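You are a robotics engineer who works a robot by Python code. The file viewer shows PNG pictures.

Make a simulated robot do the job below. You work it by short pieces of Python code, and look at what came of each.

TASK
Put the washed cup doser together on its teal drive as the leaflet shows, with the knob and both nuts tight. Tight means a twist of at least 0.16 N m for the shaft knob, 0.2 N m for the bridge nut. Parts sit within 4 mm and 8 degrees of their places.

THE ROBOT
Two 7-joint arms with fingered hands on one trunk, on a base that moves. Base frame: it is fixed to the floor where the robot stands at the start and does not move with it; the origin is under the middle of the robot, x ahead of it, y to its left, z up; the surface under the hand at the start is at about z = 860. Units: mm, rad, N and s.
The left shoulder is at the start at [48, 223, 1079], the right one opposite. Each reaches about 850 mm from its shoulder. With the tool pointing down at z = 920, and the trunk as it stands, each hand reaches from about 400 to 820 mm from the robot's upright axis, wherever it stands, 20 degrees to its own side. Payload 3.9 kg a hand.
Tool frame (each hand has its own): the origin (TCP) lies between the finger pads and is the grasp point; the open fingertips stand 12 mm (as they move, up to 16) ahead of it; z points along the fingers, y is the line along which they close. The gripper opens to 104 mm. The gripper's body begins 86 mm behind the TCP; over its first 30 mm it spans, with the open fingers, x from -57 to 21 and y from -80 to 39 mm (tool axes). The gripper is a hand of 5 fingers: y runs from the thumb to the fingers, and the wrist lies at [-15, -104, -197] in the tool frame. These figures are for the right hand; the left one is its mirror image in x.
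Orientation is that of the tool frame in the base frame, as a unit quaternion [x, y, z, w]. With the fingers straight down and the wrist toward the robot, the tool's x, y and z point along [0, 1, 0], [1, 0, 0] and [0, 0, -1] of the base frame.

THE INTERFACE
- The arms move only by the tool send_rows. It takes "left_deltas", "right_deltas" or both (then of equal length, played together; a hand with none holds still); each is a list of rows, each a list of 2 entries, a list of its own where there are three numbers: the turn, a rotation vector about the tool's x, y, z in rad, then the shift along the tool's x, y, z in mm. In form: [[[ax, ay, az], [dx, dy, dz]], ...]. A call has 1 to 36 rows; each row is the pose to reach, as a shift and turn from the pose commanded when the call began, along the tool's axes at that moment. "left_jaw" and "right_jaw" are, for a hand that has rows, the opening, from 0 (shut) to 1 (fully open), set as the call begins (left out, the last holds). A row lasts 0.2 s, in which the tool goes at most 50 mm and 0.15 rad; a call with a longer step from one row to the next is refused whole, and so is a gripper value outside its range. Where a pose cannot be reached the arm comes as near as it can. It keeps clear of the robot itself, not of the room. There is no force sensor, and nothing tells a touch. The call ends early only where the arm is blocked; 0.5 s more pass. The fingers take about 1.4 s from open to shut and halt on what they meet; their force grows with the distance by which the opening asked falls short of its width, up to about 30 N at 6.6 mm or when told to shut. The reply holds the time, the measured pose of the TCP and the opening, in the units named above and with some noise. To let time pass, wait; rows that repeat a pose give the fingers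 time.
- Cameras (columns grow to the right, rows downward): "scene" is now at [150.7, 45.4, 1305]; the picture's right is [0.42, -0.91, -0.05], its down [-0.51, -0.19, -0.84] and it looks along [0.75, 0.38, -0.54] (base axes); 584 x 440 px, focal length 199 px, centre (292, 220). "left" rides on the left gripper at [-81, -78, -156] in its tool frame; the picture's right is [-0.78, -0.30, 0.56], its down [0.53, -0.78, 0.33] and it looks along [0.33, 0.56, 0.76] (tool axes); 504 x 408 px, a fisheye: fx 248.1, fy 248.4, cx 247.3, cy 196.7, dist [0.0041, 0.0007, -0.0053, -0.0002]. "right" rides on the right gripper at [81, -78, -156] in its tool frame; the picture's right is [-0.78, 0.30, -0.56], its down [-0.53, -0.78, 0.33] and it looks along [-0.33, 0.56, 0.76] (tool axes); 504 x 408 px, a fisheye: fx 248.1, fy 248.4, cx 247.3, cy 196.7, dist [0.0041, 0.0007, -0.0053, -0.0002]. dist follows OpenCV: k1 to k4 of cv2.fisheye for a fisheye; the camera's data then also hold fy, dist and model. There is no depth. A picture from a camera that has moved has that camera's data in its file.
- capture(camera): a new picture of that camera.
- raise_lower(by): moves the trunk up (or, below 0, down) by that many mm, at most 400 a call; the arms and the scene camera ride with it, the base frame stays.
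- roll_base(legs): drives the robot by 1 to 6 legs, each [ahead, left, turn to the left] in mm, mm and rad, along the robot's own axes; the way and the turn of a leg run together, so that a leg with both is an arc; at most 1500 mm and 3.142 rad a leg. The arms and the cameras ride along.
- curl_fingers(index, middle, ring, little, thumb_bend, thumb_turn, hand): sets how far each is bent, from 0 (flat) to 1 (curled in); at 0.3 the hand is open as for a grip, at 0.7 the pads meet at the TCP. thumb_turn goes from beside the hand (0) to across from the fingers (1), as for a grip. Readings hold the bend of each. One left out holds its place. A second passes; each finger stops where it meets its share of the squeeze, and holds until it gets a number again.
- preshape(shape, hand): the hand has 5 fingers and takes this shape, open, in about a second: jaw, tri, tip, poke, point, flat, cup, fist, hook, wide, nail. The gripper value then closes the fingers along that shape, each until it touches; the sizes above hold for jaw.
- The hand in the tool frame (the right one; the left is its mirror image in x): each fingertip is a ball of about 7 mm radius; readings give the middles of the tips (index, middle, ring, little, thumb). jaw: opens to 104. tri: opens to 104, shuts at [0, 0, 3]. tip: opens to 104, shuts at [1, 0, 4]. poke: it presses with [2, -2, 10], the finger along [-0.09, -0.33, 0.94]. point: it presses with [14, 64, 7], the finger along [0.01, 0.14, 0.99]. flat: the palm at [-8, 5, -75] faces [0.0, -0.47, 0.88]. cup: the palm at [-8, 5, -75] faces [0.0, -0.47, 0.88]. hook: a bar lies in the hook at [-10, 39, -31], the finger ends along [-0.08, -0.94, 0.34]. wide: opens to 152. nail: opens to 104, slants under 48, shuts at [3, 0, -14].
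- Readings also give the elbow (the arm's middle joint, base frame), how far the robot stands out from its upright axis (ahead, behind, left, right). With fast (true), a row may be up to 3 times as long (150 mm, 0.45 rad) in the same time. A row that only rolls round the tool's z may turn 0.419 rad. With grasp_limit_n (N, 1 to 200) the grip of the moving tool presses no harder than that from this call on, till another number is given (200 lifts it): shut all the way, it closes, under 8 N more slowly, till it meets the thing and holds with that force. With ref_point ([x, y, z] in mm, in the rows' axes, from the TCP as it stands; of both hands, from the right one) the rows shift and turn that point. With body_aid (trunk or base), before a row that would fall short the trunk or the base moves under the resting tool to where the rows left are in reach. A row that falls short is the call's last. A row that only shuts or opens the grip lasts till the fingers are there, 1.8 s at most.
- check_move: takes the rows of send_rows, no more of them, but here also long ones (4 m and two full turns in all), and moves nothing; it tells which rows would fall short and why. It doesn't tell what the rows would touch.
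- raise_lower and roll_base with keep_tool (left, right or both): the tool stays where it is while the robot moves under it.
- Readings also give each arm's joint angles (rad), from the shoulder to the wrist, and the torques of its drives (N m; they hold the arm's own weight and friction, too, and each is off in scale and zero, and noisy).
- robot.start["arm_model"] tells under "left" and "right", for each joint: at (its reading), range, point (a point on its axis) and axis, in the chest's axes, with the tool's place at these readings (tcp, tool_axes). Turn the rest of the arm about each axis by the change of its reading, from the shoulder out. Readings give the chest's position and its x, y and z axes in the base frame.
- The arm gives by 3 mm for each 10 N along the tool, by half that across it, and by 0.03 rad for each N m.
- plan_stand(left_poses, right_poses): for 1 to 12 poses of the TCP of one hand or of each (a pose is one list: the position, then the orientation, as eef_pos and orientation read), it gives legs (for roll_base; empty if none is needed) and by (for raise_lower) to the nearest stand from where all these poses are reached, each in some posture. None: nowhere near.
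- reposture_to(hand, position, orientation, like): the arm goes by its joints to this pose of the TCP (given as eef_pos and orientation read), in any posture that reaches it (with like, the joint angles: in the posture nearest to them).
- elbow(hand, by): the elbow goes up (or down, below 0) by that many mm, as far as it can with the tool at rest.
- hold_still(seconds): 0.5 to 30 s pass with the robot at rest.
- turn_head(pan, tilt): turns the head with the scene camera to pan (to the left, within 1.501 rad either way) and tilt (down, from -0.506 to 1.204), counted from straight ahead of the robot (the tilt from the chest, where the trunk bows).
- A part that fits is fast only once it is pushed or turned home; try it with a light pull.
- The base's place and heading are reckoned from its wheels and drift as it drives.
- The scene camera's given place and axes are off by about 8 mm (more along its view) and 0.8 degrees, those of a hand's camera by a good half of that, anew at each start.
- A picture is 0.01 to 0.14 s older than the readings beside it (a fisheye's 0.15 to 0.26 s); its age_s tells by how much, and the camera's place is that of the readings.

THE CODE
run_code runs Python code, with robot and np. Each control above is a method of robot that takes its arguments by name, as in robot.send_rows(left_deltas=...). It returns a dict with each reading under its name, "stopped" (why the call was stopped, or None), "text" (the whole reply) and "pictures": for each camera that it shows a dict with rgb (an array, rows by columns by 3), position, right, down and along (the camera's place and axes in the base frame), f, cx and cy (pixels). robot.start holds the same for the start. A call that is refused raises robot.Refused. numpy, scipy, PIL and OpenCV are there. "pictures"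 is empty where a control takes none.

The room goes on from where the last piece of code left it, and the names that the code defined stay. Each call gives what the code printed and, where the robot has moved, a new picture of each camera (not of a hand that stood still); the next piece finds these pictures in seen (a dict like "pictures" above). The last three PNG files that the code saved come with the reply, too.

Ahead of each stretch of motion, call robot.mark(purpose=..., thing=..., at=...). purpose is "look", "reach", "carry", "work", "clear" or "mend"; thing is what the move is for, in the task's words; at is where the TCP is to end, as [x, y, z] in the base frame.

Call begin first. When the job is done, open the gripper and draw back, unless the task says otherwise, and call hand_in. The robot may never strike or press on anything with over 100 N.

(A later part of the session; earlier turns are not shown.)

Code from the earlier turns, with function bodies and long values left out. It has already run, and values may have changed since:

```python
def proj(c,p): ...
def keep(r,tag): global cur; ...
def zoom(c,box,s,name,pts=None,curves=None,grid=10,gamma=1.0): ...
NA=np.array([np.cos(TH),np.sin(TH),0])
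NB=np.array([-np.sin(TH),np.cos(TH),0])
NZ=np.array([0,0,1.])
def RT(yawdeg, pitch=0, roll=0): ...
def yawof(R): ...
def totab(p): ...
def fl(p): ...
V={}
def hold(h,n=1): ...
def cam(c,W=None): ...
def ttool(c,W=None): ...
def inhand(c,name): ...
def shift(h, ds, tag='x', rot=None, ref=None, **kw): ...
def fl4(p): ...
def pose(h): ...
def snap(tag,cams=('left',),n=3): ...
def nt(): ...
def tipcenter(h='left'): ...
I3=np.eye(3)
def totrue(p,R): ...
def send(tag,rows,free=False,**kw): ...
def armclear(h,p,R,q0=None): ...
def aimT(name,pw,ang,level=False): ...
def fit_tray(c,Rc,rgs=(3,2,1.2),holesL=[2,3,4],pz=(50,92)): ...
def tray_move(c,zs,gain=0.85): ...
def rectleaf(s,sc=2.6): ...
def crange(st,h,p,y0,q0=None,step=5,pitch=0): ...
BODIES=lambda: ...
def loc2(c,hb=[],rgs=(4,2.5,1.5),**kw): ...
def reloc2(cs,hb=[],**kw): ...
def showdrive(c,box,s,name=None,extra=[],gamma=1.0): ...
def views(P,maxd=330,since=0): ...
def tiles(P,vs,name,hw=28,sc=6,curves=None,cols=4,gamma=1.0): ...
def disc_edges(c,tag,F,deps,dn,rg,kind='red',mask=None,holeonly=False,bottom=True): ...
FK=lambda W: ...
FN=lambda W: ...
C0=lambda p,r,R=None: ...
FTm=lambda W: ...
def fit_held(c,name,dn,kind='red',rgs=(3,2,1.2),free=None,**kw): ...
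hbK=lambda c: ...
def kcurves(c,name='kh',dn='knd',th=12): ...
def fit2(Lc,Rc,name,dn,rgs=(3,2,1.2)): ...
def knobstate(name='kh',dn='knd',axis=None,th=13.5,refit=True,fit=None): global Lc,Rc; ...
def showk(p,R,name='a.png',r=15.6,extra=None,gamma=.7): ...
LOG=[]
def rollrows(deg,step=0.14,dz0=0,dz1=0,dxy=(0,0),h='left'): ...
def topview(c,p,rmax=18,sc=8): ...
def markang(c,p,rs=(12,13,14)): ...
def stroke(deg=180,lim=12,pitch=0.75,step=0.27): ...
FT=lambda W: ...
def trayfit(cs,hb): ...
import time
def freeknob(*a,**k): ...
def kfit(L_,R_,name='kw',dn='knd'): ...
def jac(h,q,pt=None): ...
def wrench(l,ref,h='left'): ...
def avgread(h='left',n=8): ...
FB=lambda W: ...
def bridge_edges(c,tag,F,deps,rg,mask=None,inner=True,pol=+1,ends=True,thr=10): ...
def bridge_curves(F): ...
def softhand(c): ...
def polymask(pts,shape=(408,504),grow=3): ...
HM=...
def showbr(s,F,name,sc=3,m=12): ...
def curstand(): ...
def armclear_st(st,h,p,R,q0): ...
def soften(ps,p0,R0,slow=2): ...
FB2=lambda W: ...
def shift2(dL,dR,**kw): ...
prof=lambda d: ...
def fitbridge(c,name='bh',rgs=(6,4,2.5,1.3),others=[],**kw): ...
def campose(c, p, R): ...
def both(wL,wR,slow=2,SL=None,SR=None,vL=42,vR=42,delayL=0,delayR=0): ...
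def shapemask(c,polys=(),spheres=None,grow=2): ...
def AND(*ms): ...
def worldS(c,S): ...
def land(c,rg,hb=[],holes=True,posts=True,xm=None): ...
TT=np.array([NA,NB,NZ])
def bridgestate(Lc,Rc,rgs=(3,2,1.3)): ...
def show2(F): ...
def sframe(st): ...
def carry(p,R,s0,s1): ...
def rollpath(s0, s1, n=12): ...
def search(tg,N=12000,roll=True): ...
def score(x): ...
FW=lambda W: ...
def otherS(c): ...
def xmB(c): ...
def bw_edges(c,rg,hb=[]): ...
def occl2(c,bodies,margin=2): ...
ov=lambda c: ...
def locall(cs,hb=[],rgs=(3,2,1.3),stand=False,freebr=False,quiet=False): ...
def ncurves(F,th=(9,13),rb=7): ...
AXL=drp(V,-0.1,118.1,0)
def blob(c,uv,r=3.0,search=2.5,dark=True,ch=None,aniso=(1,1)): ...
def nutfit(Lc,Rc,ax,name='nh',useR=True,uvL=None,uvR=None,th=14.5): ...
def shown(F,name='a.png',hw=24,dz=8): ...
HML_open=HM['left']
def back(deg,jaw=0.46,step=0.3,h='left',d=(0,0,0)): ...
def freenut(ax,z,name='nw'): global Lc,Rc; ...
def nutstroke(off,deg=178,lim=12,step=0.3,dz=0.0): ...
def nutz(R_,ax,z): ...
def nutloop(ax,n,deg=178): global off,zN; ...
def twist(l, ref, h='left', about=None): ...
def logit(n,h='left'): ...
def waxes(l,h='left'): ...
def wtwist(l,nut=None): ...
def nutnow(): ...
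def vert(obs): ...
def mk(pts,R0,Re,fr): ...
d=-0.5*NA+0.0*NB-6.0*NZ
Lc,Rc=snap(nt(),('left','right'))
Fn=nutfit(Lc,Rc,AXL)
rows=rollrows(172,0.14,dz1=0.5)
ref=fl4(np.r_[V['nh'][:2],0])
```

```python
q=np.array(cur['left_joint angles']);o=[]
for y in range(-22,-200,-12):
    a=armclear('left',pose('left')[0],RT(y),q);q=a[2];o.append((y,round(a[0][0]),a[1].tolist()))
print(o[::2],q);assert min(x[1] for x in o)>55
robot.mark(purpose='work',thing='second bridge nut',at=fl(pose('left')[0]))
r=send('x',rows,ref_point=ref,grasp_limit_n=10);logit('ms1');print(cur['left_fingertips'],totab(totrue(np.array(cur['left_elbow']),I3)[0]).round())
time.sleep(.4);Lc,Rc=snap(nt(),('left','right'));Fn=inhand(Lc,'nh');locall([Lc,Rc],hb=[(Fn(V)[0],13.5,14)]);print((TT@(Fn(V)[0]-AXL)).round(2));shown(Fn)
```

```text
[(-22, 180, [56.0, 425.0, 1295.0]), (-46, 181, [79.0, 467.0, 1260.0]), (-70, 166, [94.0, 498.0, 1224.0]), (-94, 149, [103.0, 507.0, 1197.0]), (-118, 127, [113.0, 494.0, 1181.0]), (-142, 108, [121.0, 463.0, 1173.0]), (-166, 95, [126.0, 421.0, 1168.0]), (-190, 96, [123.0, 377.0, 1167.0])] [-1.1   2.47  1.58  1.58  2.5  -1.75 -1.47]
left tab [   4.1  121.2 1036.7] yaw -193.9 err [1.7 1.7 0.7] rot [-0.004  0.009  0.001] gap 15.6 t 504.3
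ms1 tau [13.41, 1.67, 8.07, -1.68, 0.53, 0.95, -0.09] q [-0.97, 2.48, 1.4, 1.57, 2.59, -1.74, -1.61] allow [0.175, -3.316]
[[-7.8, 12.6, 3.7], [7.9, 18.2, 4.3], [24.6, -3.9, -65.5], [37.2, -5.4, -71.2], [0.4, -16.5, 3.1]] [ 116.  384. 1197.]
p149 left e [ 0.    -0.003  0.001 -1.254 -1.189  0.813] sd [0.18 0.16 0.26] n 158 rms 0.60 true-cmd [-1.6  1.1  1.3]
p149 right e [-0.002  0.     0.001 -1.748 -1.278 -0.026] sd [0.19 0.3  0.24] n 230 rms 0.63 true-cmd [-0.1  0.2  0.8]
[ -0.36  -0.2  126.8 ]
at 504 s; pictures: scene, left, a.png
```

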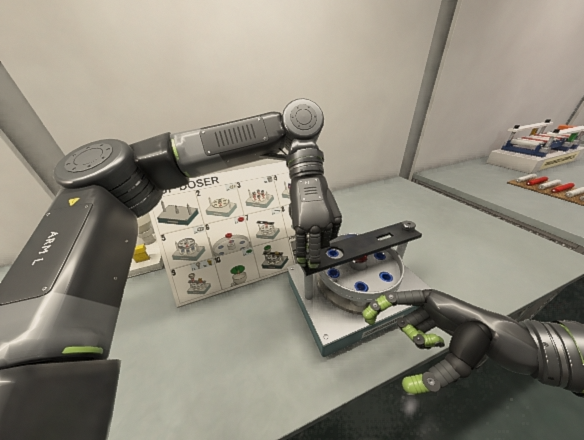

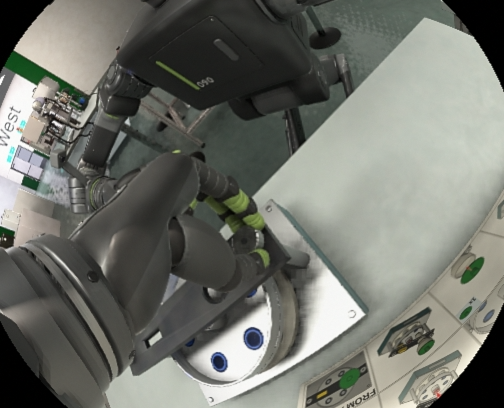

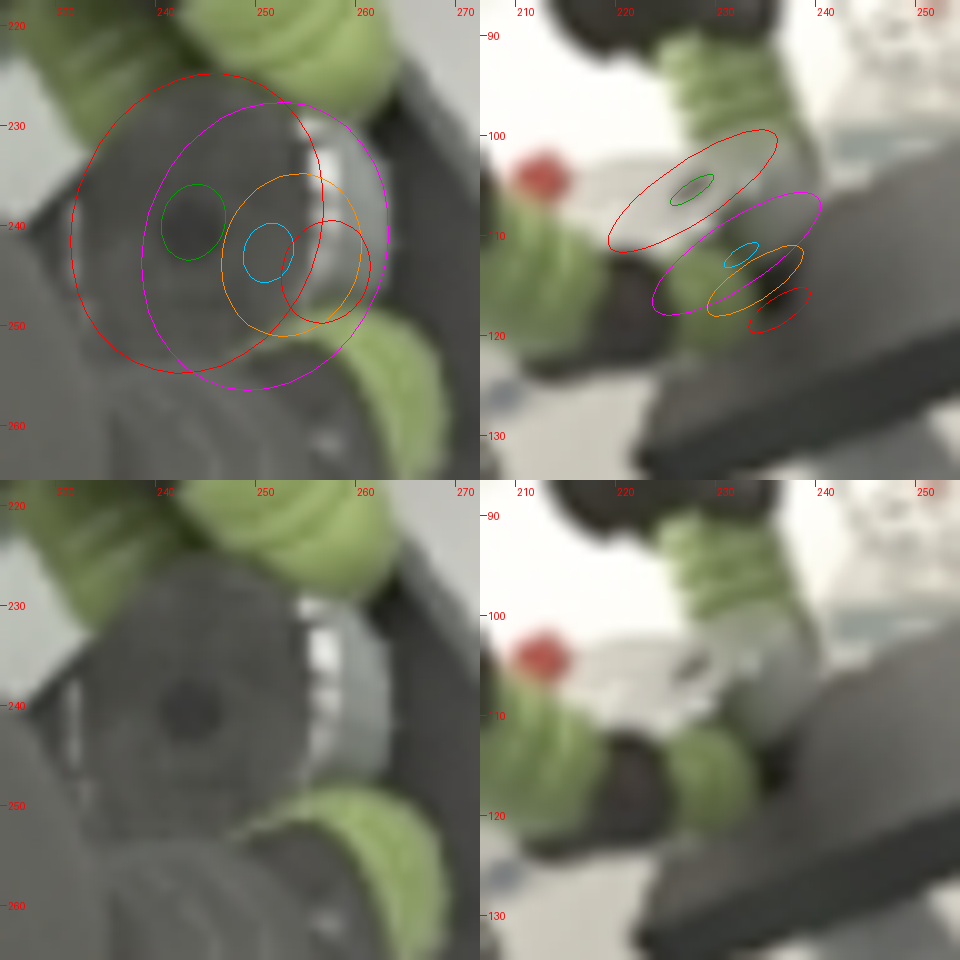

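```python
def freenut(ax,z,name='nw'):
    global Lc,Rc
    time.sleep(.5);Lc,Rc=snap(nt(),('left','right'));top=ax+NZ*z;locall([Lc,Rc],hb=[(top,13.5,15)],quiet=True)
    b,sb=blob(Rc,proj(cam(Rc),top),1.6,2.2)
    zs=np.arange(z-5,z+5,.02);uv=proj(cam(Rc),ax+NZ*zs[:,None]);dd=np.linalg.norm(uv-b,axis=1);k=dd.argmin()
    bl,sl_=blob(Lc,proj(cam(Lc),ax+NZ*zs[k]),3.2,2.5);uvl=proj(cam(Lc),ax+NZ*zs[:,None]);kl=np.linalg.norm(uvl-bl,axis=1).argmin()
    V[name]=ax+NZ*zs[k];off=TT@(V[name]-ttool(Lc)[0])
    print('nut top %.2f'%zs[k],'px',b.round(2),'miss %.1f'%dd[k],sb,'| left cam %.2f'%zs[kl],sl_,'nut-tool',off.round(2));return zs[k],off
off=TT@(pose('left')[1]@np.r_[V['nh'][:2],0]);print(off)
r=back(178,jaw=0.39,step=0.33,d=(off[0],off[1],3.0));logit('nb1');HM['left']=HML_open
zN,off=freenut(AXL,126.8);NZS=[zN];LOG0=len(LOG);shown(lambda W:(W['nw'],I3))
```

```text
[-1.116 -2.468  0.002]
left tab [   2.7  117.8 1039. ] yaw -15.8 err [1.4 0.8 0. ] rot [-0.003 -0.004  0.004] gap 41.7 t 507.2
nb1 tau [9.65, 1.08, 5.81, -4.15, -0.81, -0.05, -0.01] q [-0.48, 2.56, 1.16, 2.21, 1.69, -1.52, 1.96] allow [3.316, -0.175]
nut top 127.04 px [226.94 104.09] miss 0.6 -26.9 | left cam 126.54 -13.2 nut-tool [-0.29  0.48  2.22]
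at 507 s; pictures: scene, left, a.png
```

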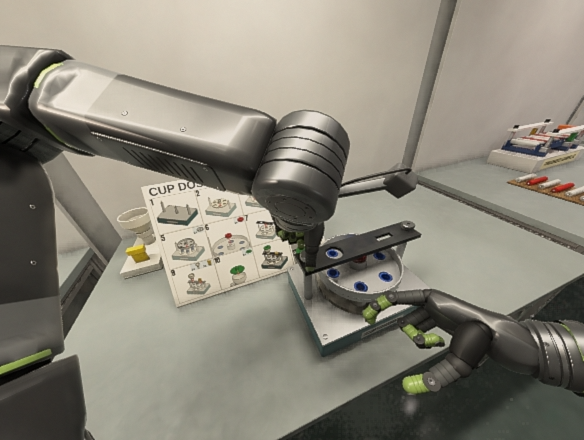

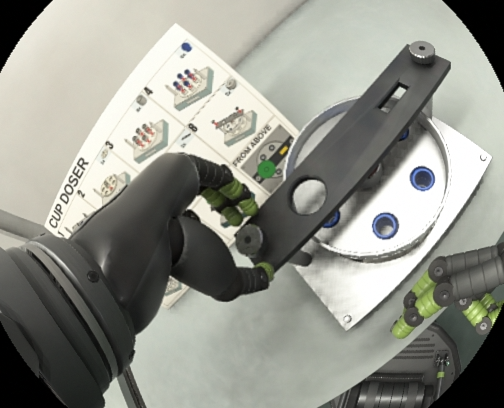

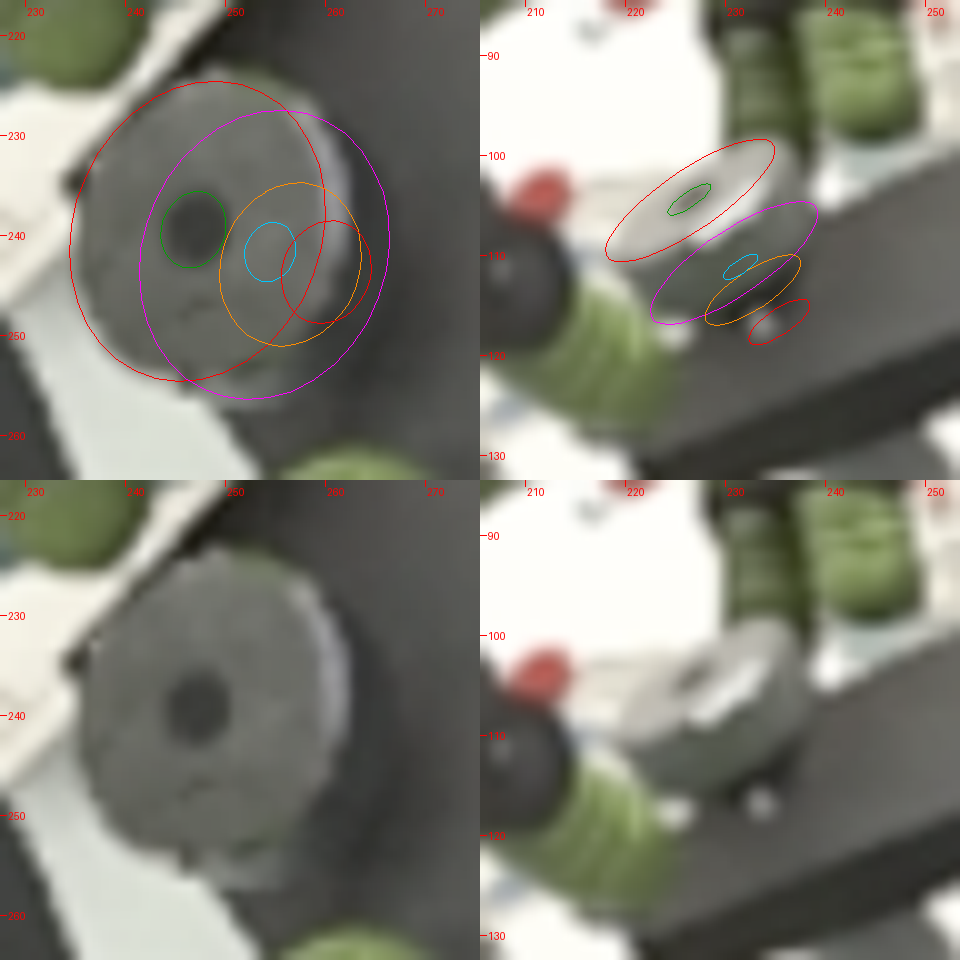

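```python
import inspect
print(zN,off,NZS)
p,R=pose('left'); print(totab(p),yawof(R))
```

```text
127.03999999999895 [-0.293  0.478  2.216] [np.float64(127.03999999999895)]
[   1.585  117.19  1038.996] -15.928568749053092
at 507 s; pictures: none, as the robot has not moved
```

```python
robot.mark(purpose='work',thing='second bridge nut',at=fl(pose('left')[0]))
nutloop(AXL,3,178)
```

```text
left tab [   2.   117.  1041.1] yaw -15.9 err [ 0.6 -0.5  0.3] rot [ 0.001 -0.003  0.   ] gap 20.2 t 508.5
left tab [   1.9  117.1 1040.8] yaw -16.0 err [ 0.5 -0.4  0. ] rot [ 0.002 -0.002 -0.001] gap 19.6 t 509.3
left tab [   2.4  116.9 1041.4] yaw -194.0 err [ 1.  -0.6  0.6] rot [-0.002  0.007 -0.002] gap 19.2 t 512.2
ns tau [15.02, 0.92, 9.14, -2.34, 0.75, 0.48, -0.01] q [-0.98, 2.5, 1.42, 1.56, 2.58, -1.75, -1.6] allow [0.175, -3.142]
tips [ -9.3  16.2   8.5  15.1  -1.6 -17.2]
twist None
left tab [   1.9  116.7 1041.9] yaw -15.7 err [ 0.5 -0.8  1.1] rot [-0.001 -0.003  0.004] gap 40.9 t 516.2
nut top 126.50 px [227.23 104.68] miss 0.6 -22.8 | left cam 125.90 -14.1 nut-tool [-0.02  1.17 -0.88]
left tab [   1.4  117.5 1040.1] yaw -15.8 err [-0.1 -0.5 -0.3] rot [ 0.003 -0.     0.001] gap 17.4 t 517.4
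left tab [   1.5  118.4 1040.2] yaw -194.0 err [-0.1  0.4 -0.1] rot [-0.     0.008 -0.002] gap 16.4 t 520.4
ns tau [14.64, 0.67, 9.59, -0.97, 1.42, -0.2, 0.08] q [-0.98, 2.49, 1.42, 1.57, 2.59, -1.74, -1.59] allow [0.175, -3.316]
tips [ -7.8  14.    8.2  14.3  -1.3 -18.1]
twist None
left tab [   1.2  117.2 1038.8] yaw -16.0 err [-0.3 -0.8 -1.5] rot [-0.003 -0.002 -0.002] gap 38.3 t 524.2
nut top 126.08 px [227.61 104.91] miss 0.7 -24.5 | left cam 122.58 -13.6 nut-tool [ 1.04 -0.29  0.74]
left tab [   3.6  119.3 1039.8] yaw -16.2 err [ 1.5  1.7 -0.8] rot [ 0.001 -0.001 -0.005] gap 15.1 t 526.2
left tab [   3.2  116.6 1038.9] yaw -193.9 err [ 1.1 -1.  -1.6] rot [ 0.004  0.006 -0.001] gap 14.7 t 529.1
ns tau [14.85, 0.36, 8.52, -2.56, 0.45, -0.29, 0.09] q [-0.99, 2.49, 1.42, 1.56, 2.58, -1.74, -1.6] allow [0.175, -3.316]
tips [-10.9  15.1   9.4  15.5  -0.1 -18.1]
twist (array([ 3.5,  0.6, -0.2]), array([ 0.119,  0.008, -0.027]))
left tab [   3.1  117.5 1041.1] yaw -15.9 err [ 1.  -0.1  0.5] rot [-0.002  0.    -0.   ] gap 40.1 t 532.9
nut top 125.44 px [227.59 105.76] miss 0.2 -24.5 | left cam 124.02 -12.3 nut-tool [-1.11 -0.13 -0.81]
[127.04 126.5  126.08 125.44]
at 533 s; pictures: scene
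```

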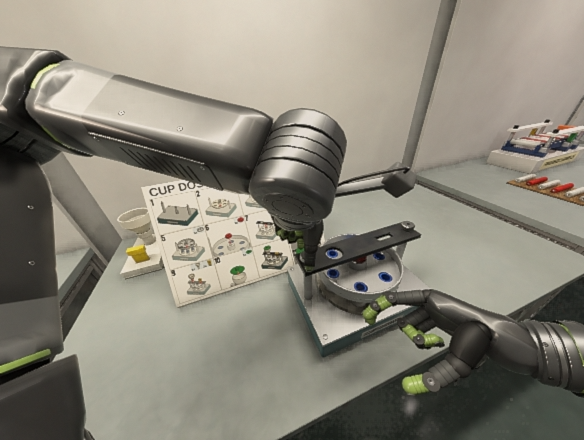

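```python
nutloop(AXL,3,178)
```

```text
left tab [   2.4  117.  1040.1] yaw -16.1 err [ 0.8 -0.5  0.1] rot [ 0.002  0.002 -0.003] gap 17.4 t 534.8
left tab [   1.6  117.4 1041. ] yaw -194.3 err [-0.  -0.1  1. ] rot [ 0.     0.006 -0.006] gap 15.1 t 537.7
ns tau [14.1, 0.83, 8.89, -2.19, 0.92, -0.24, 0.13] q [-0.95, 2.5, 1.38, 1.57, 2.6, -1.74, -1.61] allow [0.175, -3.316]
tips [ -8.4  14.3  10.3  13.7   0.  -18.1]
twist (array([ 0.2,  0.7, -0.4]), array([0.101, 0.078, 0.006]))
left tab [   2.6  118.3 1040.8] yaw -15.8 err [1.  0.8 0.7] rot [ 0.002 -0.002  0.002] gap 40.8 t 541.7
nut top 125.00 px [227.65 105.82] miss 0.2 -22.8 | left cam 124.54 -13.2 nut-tool [-0.06 -0.77 -1.52]
left tab [   1.7  117.9 1040.1] yaw -15.9 err [-0.2  0.6  1.1] rot [ 0.001  0.001 -0.001] gap 20.5 t 543.1
left tab [   1.9  117.4 1039.7] yaw -15.9 err [-0.   0.2  0.7] rot [ 0.002 -0.001 -0.001] gap 19.5 t 543.8
left tab [   1.5  118.3 1038.9] yaw -194.1 err [-0.4  1.  -0.1] rot [ 0.     0.013 -0.004] gap 18.6 t 546.7
ns tau [13.25, 1.38, 8.41, -1.4, 0.78, 0.21, -0.05] q [-0.99, 2.49, 1.43, 1.57, 2.58, -1.75, -1.6] allow [0.175, -3.142]
tips [ -8.5  15.1   8.9  14.1   0.5 -18.4]
twist (array([-1.5, -0.9, -3.6]), array([-0.002,  0.011, -0.075]))
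left tab [   1.3  117.3 1038.8] yaw -15.8 err [-0.6  0.1 -0.2] rot [ 0.001 -0.003  0.002] gap 39.9 t 550.7
nut top 124.68 px [228.39 106.15] miss 0.7 -23.7 | left cam 123.96 -12.4 nut-tool [-0.03  0.93 -0.76]
left tab [   2.4  116.6 1038.1] yaw -16.0 err [ 0.7 -1.2 -0.3] rot [ 0.002 -0.001 -0.002] gap 18.8 t 552.7
left tab [   2.2  119.2 1038.5] yaw -193.8 err [0.5 1.4 0.2] rot [0.    0.008 0.   ] gap 17.8 t 555.7
ns tau [14.78, 0.61, 9.14, -1.82, 0.59, -0.04, 0.01] q [-0.96, 2.49, 1.39, 1.57, 2.6, -1.73, -1.61] allow [0.175, -3.316]
tips [ -8.7  15.3   7.9  15.2   0.1 -17.1]
twist (array([ 0.9, -0.2,  0.4]), array([-0.036, -0.124, -0.04 ]))
left tab [   3.1  117.9 1039.9] yaw -15.9 err [1.3 0.  1.6] rot [-0.    -0.001 -0.001] gap 41.0 t 559.8
nut top 123.82 px [229.01 106.36] miss 0.8 -23.3 | left cam 123.38 -11.7 nut-tool [-1.11 -0.02 -1.67]
[127.04 126.5  126.08 125.44 125.   124.68 123.82]
at 560 s; pictures: scene
```

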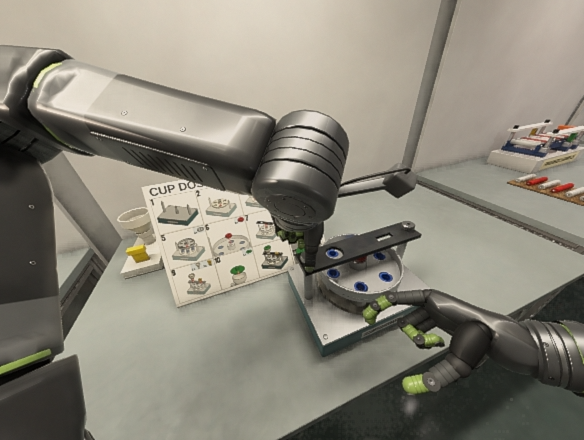

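```python
nutstroke(off,170)
print(wtwist(LOG[-1],tipcenter()[0]),tipcenter())
for l in LOG[-7:]: print(wtwist(l))
```

```text
left tab [   2.9  117.2 1037.5] yaw -15.9 err [ 1.6 -0.6  0.1] rot [ 0.001  0.    -0.001] gap 18.7 t 561.1
left tab [   2.4  117.7 1037.7] yaw -186.0 err [ 1.  -0.1  0.2] rot [-0.004  0.008 -0.003] gap 16.8 t 563.9
ns tau [13.68, 1.65, 9.26, -1.64, 1.27, 0.42, 0.03] q [-0.97, 2.45, 1.41, 1.61, 2.58, -1.66, -1.49] allow [0.349, -3.142]
tips [ -9.3  14.5   9.5  15.6  -1.4 -17.6]
('twist -0.005 +- 0.040', 'F', array([ 0.8,  3.5, -0. ])) (array([0.98 , 0.008]), np.float64(17.76801797663004))
('twist -0.038 +- 0.040', 'F', array([ 1.7,  0.8, -0. ]))
('twist 0.041 +- 0.040', 'F', array([-1.2,  4.4, -0. ]))
('twist -0.024 +- 0.040', 'F', array([-1.6, -0.5,  0. ]))
('twist -0.047 +- 0.040', 'F', array([-1.4,  1.9, -0. ]))
('twist 0.060 +- 0.040', 'F', array([ 0.8,  1. , -0. ]))
('twist 0.025 +- 0.040', 'F', array([-0.4,  0.1, -0. ]))
('twist -0.002 +- 0.040', 'F', array([ 0.8,  3.5, -0. ]))
at 564 s; pictures: scene, left
```

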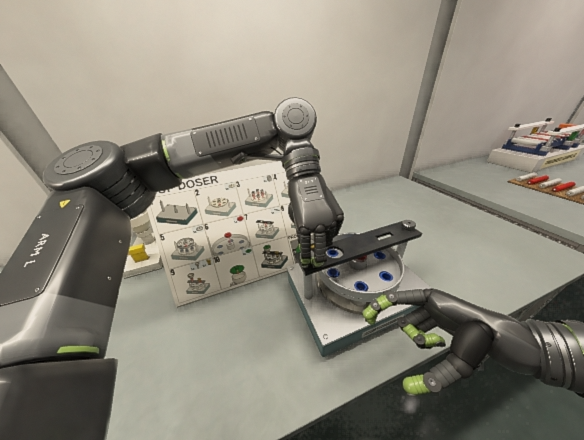

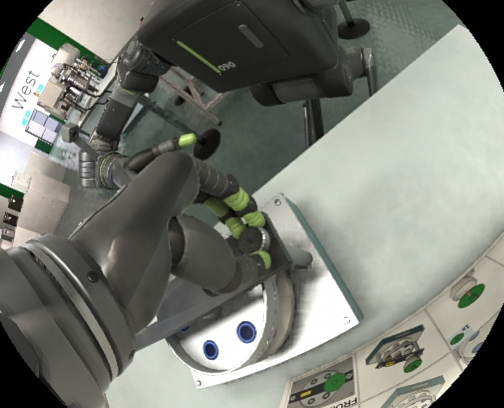

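```python
back(140,jaw=0.39,step=0.33);z0=zN;zN,off=freenut(AXL,123.4);NZS.append(zN)
pt,Rt=ttool(Lc);print('nut in tool',(Rt.T@(V['nw']-pt)).round(2))
logit('free');print(wtwist(LOG[-1]))
zoom(Rc,proj(cam(Rc),V['nw']),30,8,'z1.png') if False else None
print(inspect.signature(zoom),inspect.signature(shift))
```

```text
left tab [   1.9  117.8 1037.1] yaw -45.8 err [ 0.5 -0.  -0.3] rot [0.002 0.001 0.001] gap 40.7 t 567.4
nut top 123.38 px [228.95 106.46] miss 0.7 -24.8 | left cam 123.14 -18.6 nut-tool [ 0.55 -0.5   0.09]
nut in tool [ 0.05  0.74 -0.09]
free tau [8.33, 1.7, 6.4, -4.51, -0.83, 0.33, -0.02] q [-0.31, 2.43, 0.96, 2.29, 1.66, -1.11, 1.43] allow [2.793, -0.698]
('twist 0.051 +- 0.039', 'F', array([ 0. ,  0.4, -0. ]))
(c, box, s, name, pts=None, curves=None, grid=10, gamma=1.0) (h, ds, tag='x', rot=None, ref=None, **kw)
at 567 s; pictures: scene, left
```

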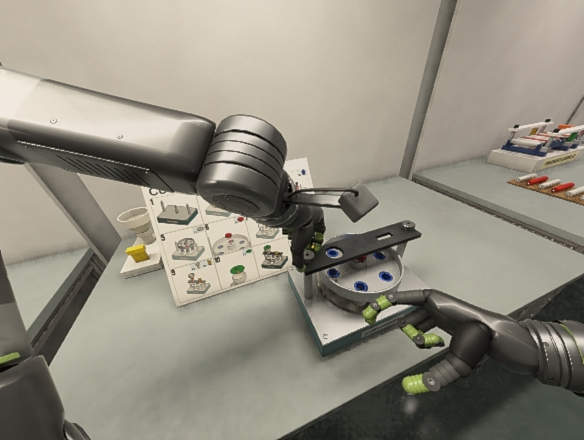

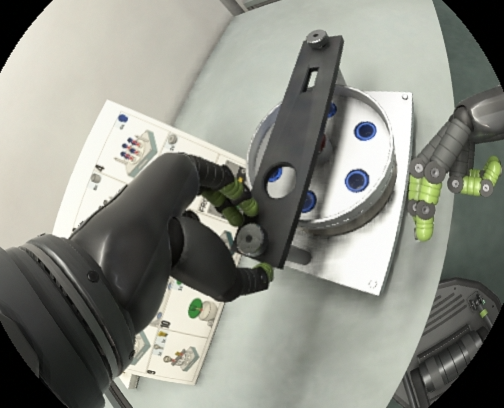

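```python
d=[2.35,1.24,1.3]
r=send('x',{'left_deltas':[[[0,0,0],d]]*5},left_jaw=0.0,grasp_limit_n=17)
r=send('x',hold('left',2),left_jaw=0.0)
print(np.array(cur['left_fingertips'])[[0,1,4]],tipcenter())
logit('t0');print(wtwist(LOG[-1],tipcenter()[0]))
r=send('x',rollrows(30,0.14,dz1=1e-6),ref_point=[-2,-0.5,0]);logit('t1');print(wtwist(LOG[-1],tipcenter()[0]))
print(np.array(cur['left_fingertips'])[[0,1,4]],tipcenter())
```

```text
left tab [   4.9  118.5 1035.9] yaw -45.9 err [ 0.9 -0.1 -0.1] rot [ 0.004  0.001 -0.   ] gap 16.7 t 568.9
left tab [   5.1  118.6 1036. ] yaw -45.8 err [ 1.   0.1 -0. ] rot [0.003 0.002 0.   ] gap 15.9 t 569.5
[[ -9.   16.    4.1]
 [  7.9  11.9   3.5]
 [ -0.3 -17.5   3.2]] (array([-4.08 , -0.602]), np.float64(17.315638768136484))
t0 tau [8.88, 2.05, 6.69, -3.76, -0.45, 0.59, 0.1] q [-0.31, 2.42, 0.95, 2.29, 1.66, -1.11, 1.42] allow [2.793, -0.698]
('twist -0.052 +- 0.039', 'F', array([-1.5, -1.2,  0. ]))
left tab [   5.   117.6 1035.6] yaw -75.9 err [ 0.6  0.  -0.4] rot [ 0.002 -0.003 -0.001] gap 15.8 t 570.9
t1 tau [8.68, 2.99, 8.16, -2.96, 0.14, 0.94, 0.03] q [-0.41, 2.23, 0.99, 2.24, 1.78, -0.94, 0.72] allow [2.269, -1.222]
('twist 0.088 +- 0.042', 'F', array([-2.8, -1.6,  0. ]))
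[[ -8.5  16.6   4.1]
 [  8.8  11.7   3.8]
 [ -0.3 -17.5   3.2]] (array([-3.955, -0.343]), np.float64(17.542007442735066))
at 571 s; pictures: scene, left
```

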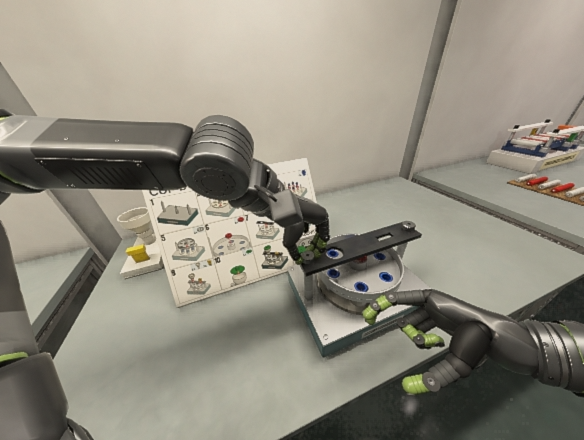

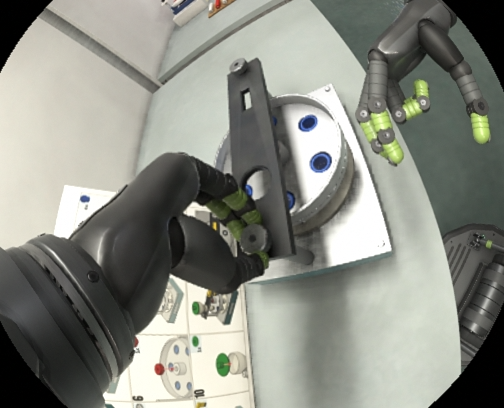

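```python
for i,l in enumerate(LOG[max(0,LOG0-16):LOG0]):
    print(l['n'],'yaw %.0f'%yawof(l['R']),wtwist(l)[0],l['gap'],l['tips'][[0,1,4]].ravel())
```

```text
on yaw -100 twist -0.078 +- 0.042 40.5 [ -9.   27.3   3.8   9.1  28.1   4.4   0.6 -29.2   2.9]
ref yaw -100 twist 0.017 +- 0.042 39.7 [ -9.   27.3   3.8   9.1  28.1   4.4  -0.1 -28.    3.8]
pinch yaw -100 twist 0.013 +- 0.042 18.0 [-8.8 21.8  4.1  9.1 28.1  4.4  1.3 -8.6  0. ]
tp yaw -124 twist 0.039 +- 0.041 2.5 [ -7.5  15.4   2.2   9.1  28.1   4.4  -1.5  17.2 -13.8]
ref yaw -55 twist -0.001 +- 0.040 36.3 [ -8.1  25.    5.    8.9  24.9   4.8   0.3 -26.4   3.2]
gn yaw -55 twist -0.020 +- 0.040 16.7 [ -9.1  15.4   5.1   8.4  15.2   3.5   0.7 -17.    2.6]
tn yaw -87 twist 0.269 +- 0.041 15.4 [ -7.5  15.7   6.   10.3  11.1   3.3  -6.  -17.2   2.7]
tn yaw -99 twist 0.116 +- 0.042 12.8 [-9.1 12.9  3.3  9.3  7.8  1.  12.3 -3.4 -2.5]
on yaw -99 twist -0.063 +- 0.042 42.3 [ -8.3  28.2   3.6   7.6  27.5   3.7   0.4 -29.7   3.1]
h2 yaw -12 twist -0.071 +- 0.043 35.5 [ -7.6  26.    4.6   7.6  27.5   3.7   0.  -26.9   3.9]
hn yaw -22 twist -0.010 +- 0.040 16.3 [ -8.   12.6   4.    8.5  17.1   4.3  -0.1 -16.4   4. ]
n yaw -22 twist 0.003 +- 0.040 16.5 [ -8.   12.6   4.    9.2  17.9   2.6   1.  -15.7   2.2]
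n yaw -22 twist -0.027 +- 0.040 15.6 [ -9.8  13.4   4.3   7.8  18.2   4.2   0.4 -16.5   3.1]
n yaw -22 twist -0.052 +- 0.040 16.3 [ -7.8  12.6   3.7   7.8  16.4   2.4   0.4 -16.5   3.1]
ms1 yaw -194 twist -0.054 +- 0.040 15.6 [ -7.8  12.6   3.7   7.9  18.2   4.3   0.4 -16.5   3.1]
nb1 yaw -16 twist 0.030 +- 0.040 41.7 [ -9.1  26.6   4.1   9.1  27.1   4.1   0.3 -28.3   2.7]
at 571 s; pictures: none, as the robot has not moved
```

```python
r=send('x',rollrows(18,0.12,dz1=1e-6),ref_point=[-2,-0.5,0]);logit('t2');print(wtwist(LOG[-1],tipcenter()[0]))
print(np.array(cur['left_fingertips'])[[0,1,4]],tipcenter())
```

```text
left tab [   5.9  116.6 1036.6] yaw -94.0 err [ 1.6 -0.3  0.6] rot [ 0.002 -0.002 -0.002] gap 15.8 t 571.9
t2 tau [9.24, 3.09, 8.05, -3.21, 0.1, 0.93, 0.11] q [-0.52, 2.17, 1.06, 2.16, 1.98, -0.92, 0.24] allow [1.92, -1.571]
('twist -0.046 +- 0.043', 'F', array([-1.5,  0. , -0. ]))
[[ -8.5  16.6   4.1]
 [  8.8  11.7   3.8]
 [ -0.3 -17.5   3.2]] (array([-3.955, -0.343]), np.float64(17.542007442735066))
at 572 s; pictures: scene, left
```

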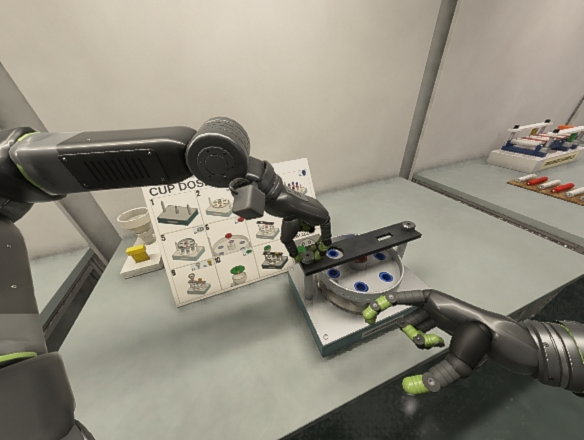

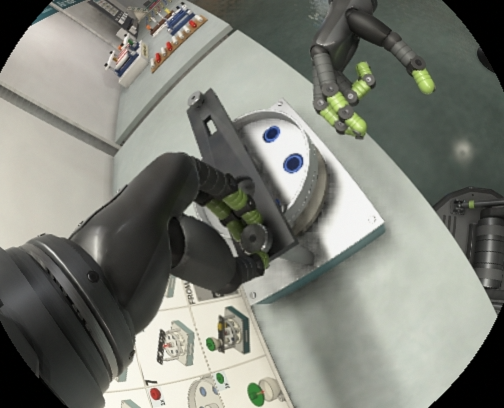

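```python
for i in range(3):
    t0=np.array(cur['left_fingertips'])[[0,1,4]]
    r=send('x',rollrows(25,0.14,dz1=1e-6),ref_point=[-2,-0.5,0]);logit('t3');w=wtwist(LOG[-1],tipcenter()[0]);print(w)
    t1=np.array(cur['left_fingertips'])[[0,1,4]];print(t1.ravel())
    if float(w[0].split()[1])>0.1 or np.abs(t1-t0)[:,0].max()>1.3:break
```

```text
left tab [   5.   115.2 1035.7] yaw -119.0 err [ 1.2 -0.9 -0.4] rot [-0.008  0.007 -0.003] gap 16.1 t 573.3
t3 tau [10.5, 3.25, 9.65, -1.94, 0.85, 0.59, 0.11] q [-0.71, 2.16, 1.22, 2.01, 2.26, -1.03, -0.38] allow [1.571, -1.92]
('twist 0.047 +- 0.043', 'F', array([-3.3,  0.5, -0. ]))
[ -8.4  15.    3.9   8.4  10.9   4.5  -0.4 -17.9   1.9]
left tab [   3.3  113.9 1035.9] yaw -143.8 err [ 0.2 -1.7 -0.2] rot [-0.004  0.007  0.001] gap 15.9 t 574.8
t3 tau [11.74, 2.1, 9.51, -1.16, 1.23, -0.09, 0.11] q [-0.85, 2.24, 1.31, 1.84, 2.46, -1.23, -0.87] allow [1.047, -2.269]
('twist 0.105 +- 0.041', 'F', array([-4.3,  1. , -0. ]))
[ -9.1  15.3   3.9   8.4  10.9   4.5  -0.4 -17.9   1.9]
at 575 s; pictures: scene, left
```

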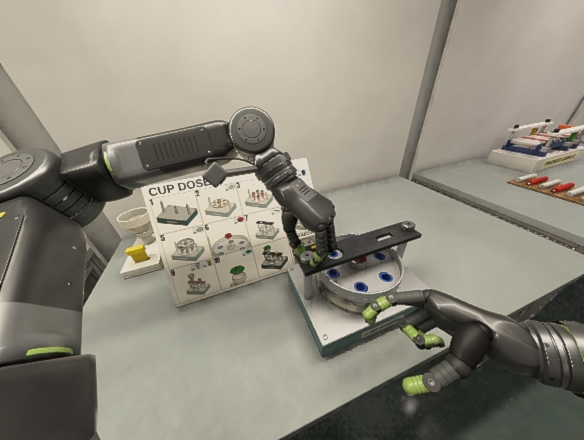

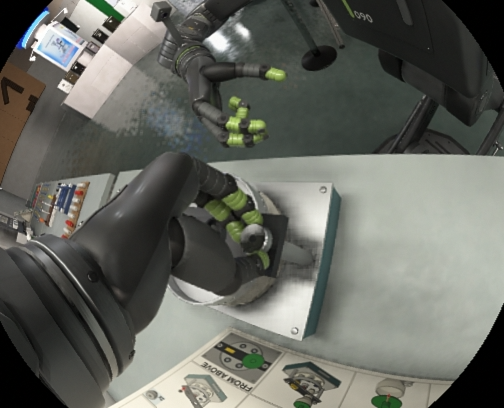

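```python
r=send('x',rollrows(22,0.14,dz1=1e-6),ref_point=[-2,-0.5,0]);logit('t3');w=wtwist(LOG[-1],tipcenter()[0]);print(w)
t1=np.array(cur['left_fingertips'])[[0,1,4]];print(t1.ravel())
```

```text
left tab [   2.8  115.2 1035.8] yaw -166.0 err [ 0.5 -0.3 -0.3] rot [-0.006  0.009 -0.002] gap 16.0 t 575.8
t3 tau [13.69, 1.46, 9.96, -1.28, 1.34, -0.31, 0.1] q [-0.93, 2.35, 1.37, 1.7, 2.56, -1.46, -1.22] allow [0.698, -2.793]
('twist 0.116 +- 0.040', 'F', array([-3.7,  2.5, -0. ]))
[-10.3  15.2   4.6   9.7  10.9   4.   -1.3 -18.1   2.3]
at 576 s; pictures: scene, left
```

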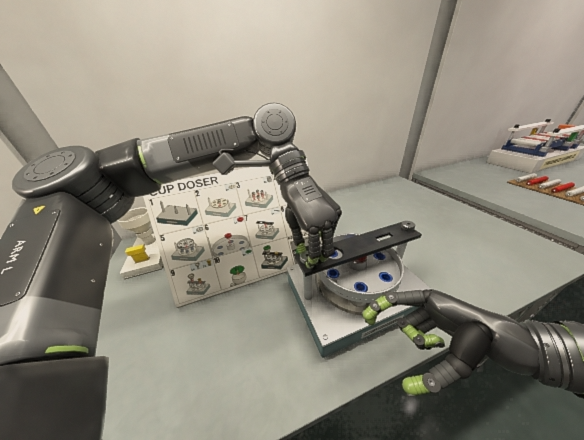

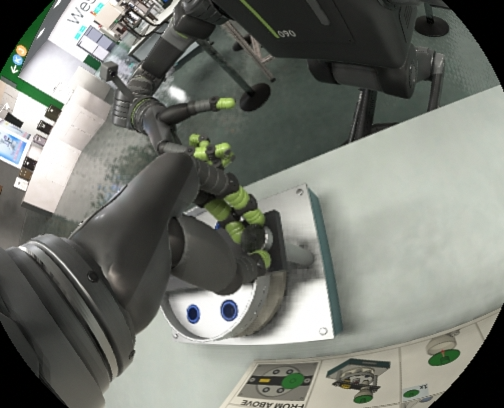

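```python
r=send('x',rollrows(20,0.14,dz1=1e-6),ref_point=[-2,-0.5,0]);logit('t3');w=wtwist(LOG[-1],tipcenter()[0]);print(w)
t1=np.array(cur['left_fingertips'])[[0,1,4]];print(t1.ravel())
```

```text
left tab [   0.3  114.4 1036.6] yaw -185.6 err [-1.3 -1.2  0.5] rot [-0.002  0.006  0.005] gap 14.6 t 576.8
t3 tau [13.71, 0.74, 9.24, -0.93, 1.25, -0.67, 0.03] q [-1.01, 2.45, 1.44, 1.6, 2.56, -1.67, -1.47] allow [0.349, -3.142]
('twist 0.212 +- 0.040', 'F', array([-3.6,  2.9, -0. ]))
[ -9.2  15.2   4.    8.5   9.5   3.7  -3.5 -18.8   2.5]
at 577 s; pictures: scene, left
```

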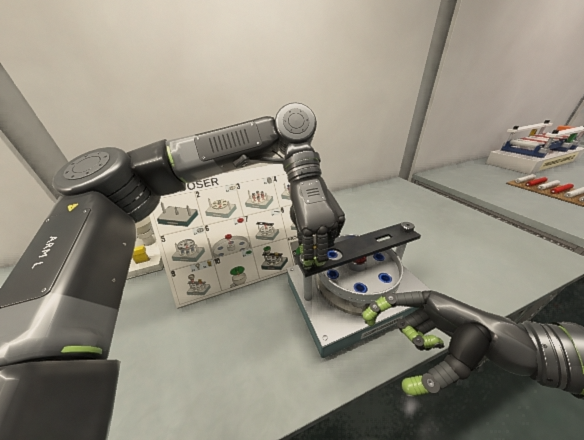

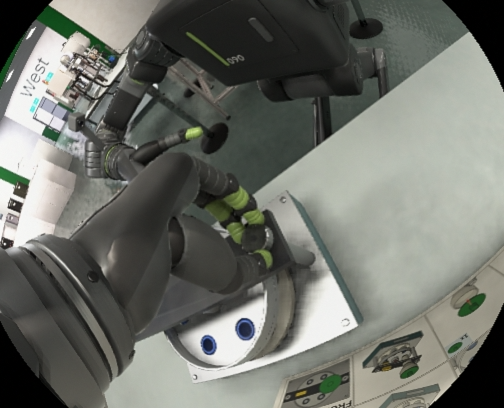

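```python
r=send('x',rollrows(12,0.1,dz1=1e-6),ref_point=[-2,-0.5,0]);logit('t4');w=wtwist(LOG[-1],tipcenter()[0]);print(w)
t1=np.array(cur['left_fingertips'])[[0,1,4]];print(t1.ravel())
```

```text
left tab [  -2.3  112.6 1035.7] yaw 162.1 err [-3.5 -3.2 -0.4] rot [-0.005  0.007 -0.001] gap 11.5 t 577.9
t4 tau [14.06, -0.53, 7.5, -1.6, 0.43, -1.95, 0.19] q [-0.98, 2.52, 1.39, 1.55, 2.6, -1.76, -1.66] allow [0.0, -3.316]
('twist 0.207 +- 0.040', 'F', array([-8.4,  0.4, -0. ]))
[ -9.8  14.4   3.7   8.9   7.1   3.3   8.2 -13.5   1.4]
at 578 s; pictures: scene, left
```

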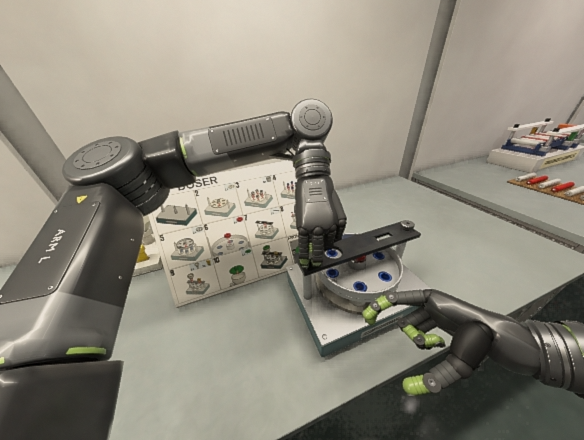

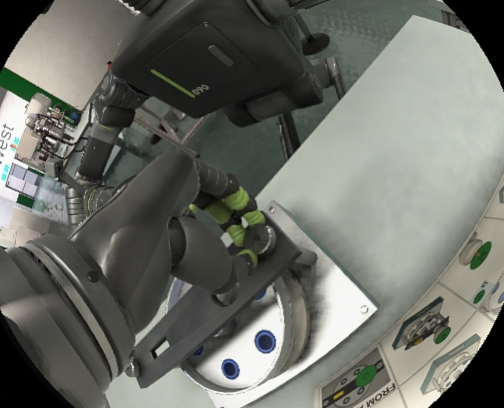

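```python
robot.mark(purpose='work',thing='second bridge nut',at=fl(pose('left')[0]))
r=send('x',hold('left',3),left_jaw=0.42)
print(np.array(cur['left_fingertips'])[[0,1,4]])
p,R=pose('left');d=TT@(AXL-p);d[2]=1.0;print(d)
back(140,jaw=0.42,step=0.33,d=d+[1.5,0,0]);zN,off=freenut(AXL,123.2);NZS.append(zN)
pt,Rt=ttool(Lc);nt_=(Rt.T@(V['nw']-pt));print('nut in tool',nt_.round(2))
logit('free');print(wtwist(LOG[-1]))
```

```text
left tab [   0.   115.5 1035.9] yaw 162.1 err [-1.1 -0.2 -0.1] rot [-0.     0.007 -0.001] gap 43.2 t 579.8
[[ -9.1  29.6   4. ]
 [  9.1  29.    4.1]
 [  0.8 -29.6   2.7]]
[-1.149  2.503  1.   ]
left tab [   2.3  117.7 1035. ] yaw -58.2 err [ 0.8 -0.6 -2. ] rot [ 0.     0.003 -0.006] gap 43.2 t 582.3
nut top 123.36 px [229.28 106.42] miss 0.7 -23.9 | left cam 122.84 -16.7 nut-tool [0.07 0.16 0.74]
nut in tool [ 0.14 -0.1  -0.74]
free tau [9.03, 2.51, 6.71, -4.33, -0.55, 0.42, -0.01] q [-0.24, 2.39, 0.84, 2.28, 1.74, -0.93, 1.13] allow [2.618, -0.873]
('twist 0.010 +- 0.040', 'F', array([ 0.2, -0.6,  0. ]))
at 582 s; pictures: scene, left
```

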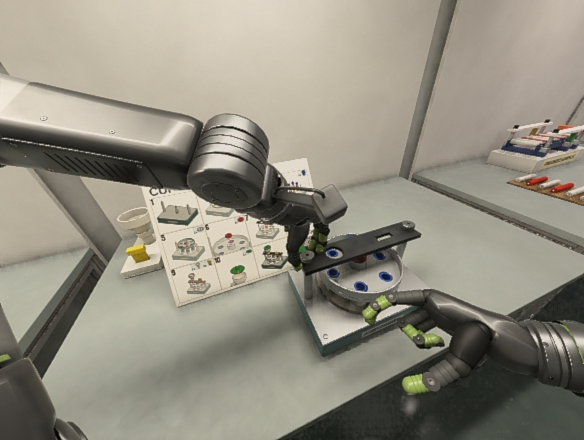

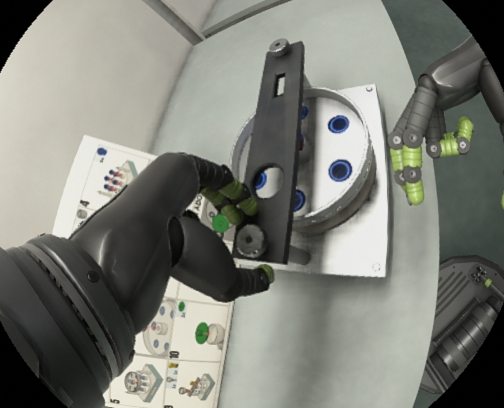

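```python
d=[2.4,0.4,1.0]
r=send('x',{'left_deltas':[[[0,0,0],d]]*5},left_jaw=0.0,grasp_limit_n=17)
r=send('x',hold('left',1),left_jaw=0.0)
print(np.array(cur['left_fingertips'])[[0,1,4]],tipcenter())
logit('t0');print(wtwist(LOG[-1],tipcenter()[0]))
r=send('x',rollrows(26,0.14,dz1=1e-6),ref_point=[-2,-0.5,0]);logit('t1');print(wtwist(LOG[-1],tipcenter()[0]))
print(np.array(cur['left_fingertips'])[[0,1,4]],tipcenter())
```

```text
left tab [   3.1  118.8 1036.2] yaw -58.2 err [-0.9 -0.3  0.7] rot [ 0.001  0.003 -0.004] gap 18.5 t 583.9
left tab [   3.1  118.8 1036.1] yaw -58.2 err [-0.8 -0.3  0.6] rot [ 0.001  0.003 -0.004] gap 19.1 t 584.6
[[ -8.9  16.2   4.5]
 [  8.3  14.9   4.4]
 [  0.2 -17.2   3.5]] (array([-1.453,  0.289]), np.float64(17.567168461765966))
t0 tau [8.74, 2.68, 6.47, -4.28, -0.55, 0.42, 0.03] q [-0.24, 2.39, 0.83, 2.28, 1.74, -0.93, 1.13] allow [2.618, -0.873]
('twist -0.035 +- 0.040', 'F', array([ 0.1, -0.5,  0. ]))
left tab [   7.4  118.1 1034.9] yaw -83.7 err [ 3.3 -0.  -0.6] rot [-0.003 -0.002  0.004] gap 18.2 t 586.0
t1 tau [8.74, 3.25, 9.6, -2.64, 0.57, 1.61, 0.07] q [-0.36, 2.23, 0.91, 2.21, 1.92, -0.86, 0.48] allow [2.094, -1.396]
('twist 0.200 +- 0.043', 'F', array([-5.6,  1. , -0. ]))
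[[ -9.   18.2   3.8]
 [  9.1  12.8   3.1]
 [ -2.6 -15.5   1.8]] (array([-4.074,  1.678]), np.float64(17.240938237301126))
at 586 s; pictures: scene, left
```

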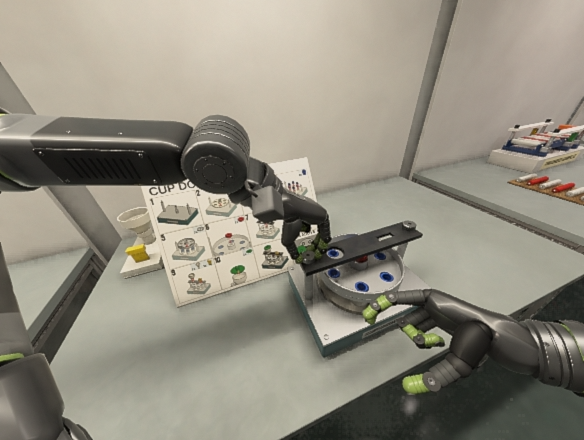

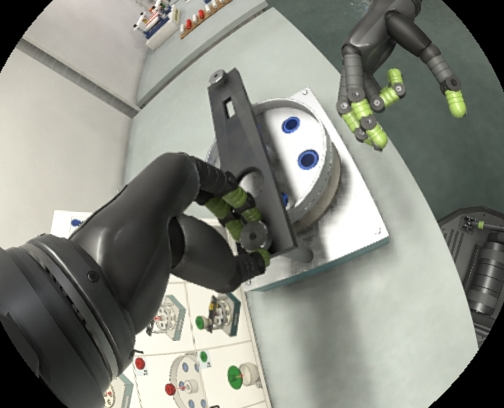

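```python
r=send('x',rollrows(8,0.08,dz1=1e-6),ref_point=[-2,-0.5,0]);logit('t2');print(wtwist(LOG[-1],tipcenter()[0]))
print(np.array(cur['left_fingertips'])[[0,1,4]],tipcenter())
```

```text
left tab [   7.6  117.9 1035.1] yaw -91.8 err [ 3.6  0.1 -0.4] rot [-0.003  0.     0.003] gap 17.5 t 587.1
t2 tau [9.46, 3.37, 10.26, -3.0, 0.53, 1.59, 0.01] q [-0.42, 2.2, 0.96, 2.17, 2.01, -0.87, 0.26] allow [1.92, -1.396]
('twist 0.251 +- 0.044', 'F', array([-4.4,  2.3, -0. ]))
[[ -9.   18.2   3.8]
 [  9.4  11.3   2.9]
 [ -2.6 -15.5   1.8]] (array([-4.75 ,  1.549]), np.float64(17.18441857264208))
at 587 s; pictures: scene, left
```

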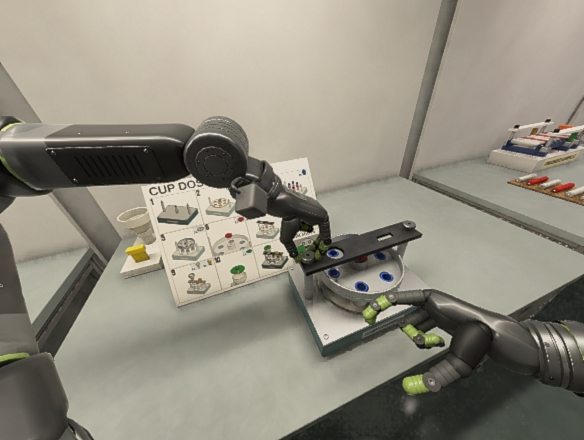

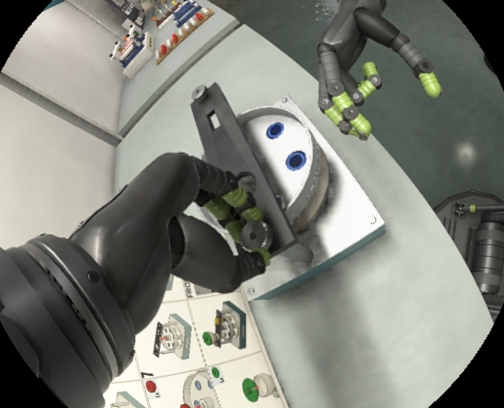

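```python
r=send('x',rollrows(6,0.06,dz1=1e-6),ref_point=[-3,0,0]);logit('t3');print(wtwist(LOG[-1],tipcenter()[0]))
print(np.array(cur['left_fingertips'])[[0,1,4]],tipcenter())
```

```text
left tab [   7.8  118.4 1034.9] yaw -97.6 err [ 3.8  0.9 -0.6] rot [-0.006  0.003  0.006] gap 15.6 t 588.3
t3 tau [9.89, 4.26, 9.75, -0.38, 1.44, 1.12, 0.21] q [-0.47, 2.18, 0.99, 2.13, 2.08, -0.89, 0.1] allow [1.92, -1.571]
('twist 0.134 +- 0.044', 'F', array([-8. ,  0.3, -0. ]))
[[ -8.8  16.7   4.1]
 [  9.9   9.3   2. ]
 [  4.  -15.1   1.5]] (array([-4.634, -0.099]), np.float64(17.308009214758563))
at 588 s; pictures: scene, left
```

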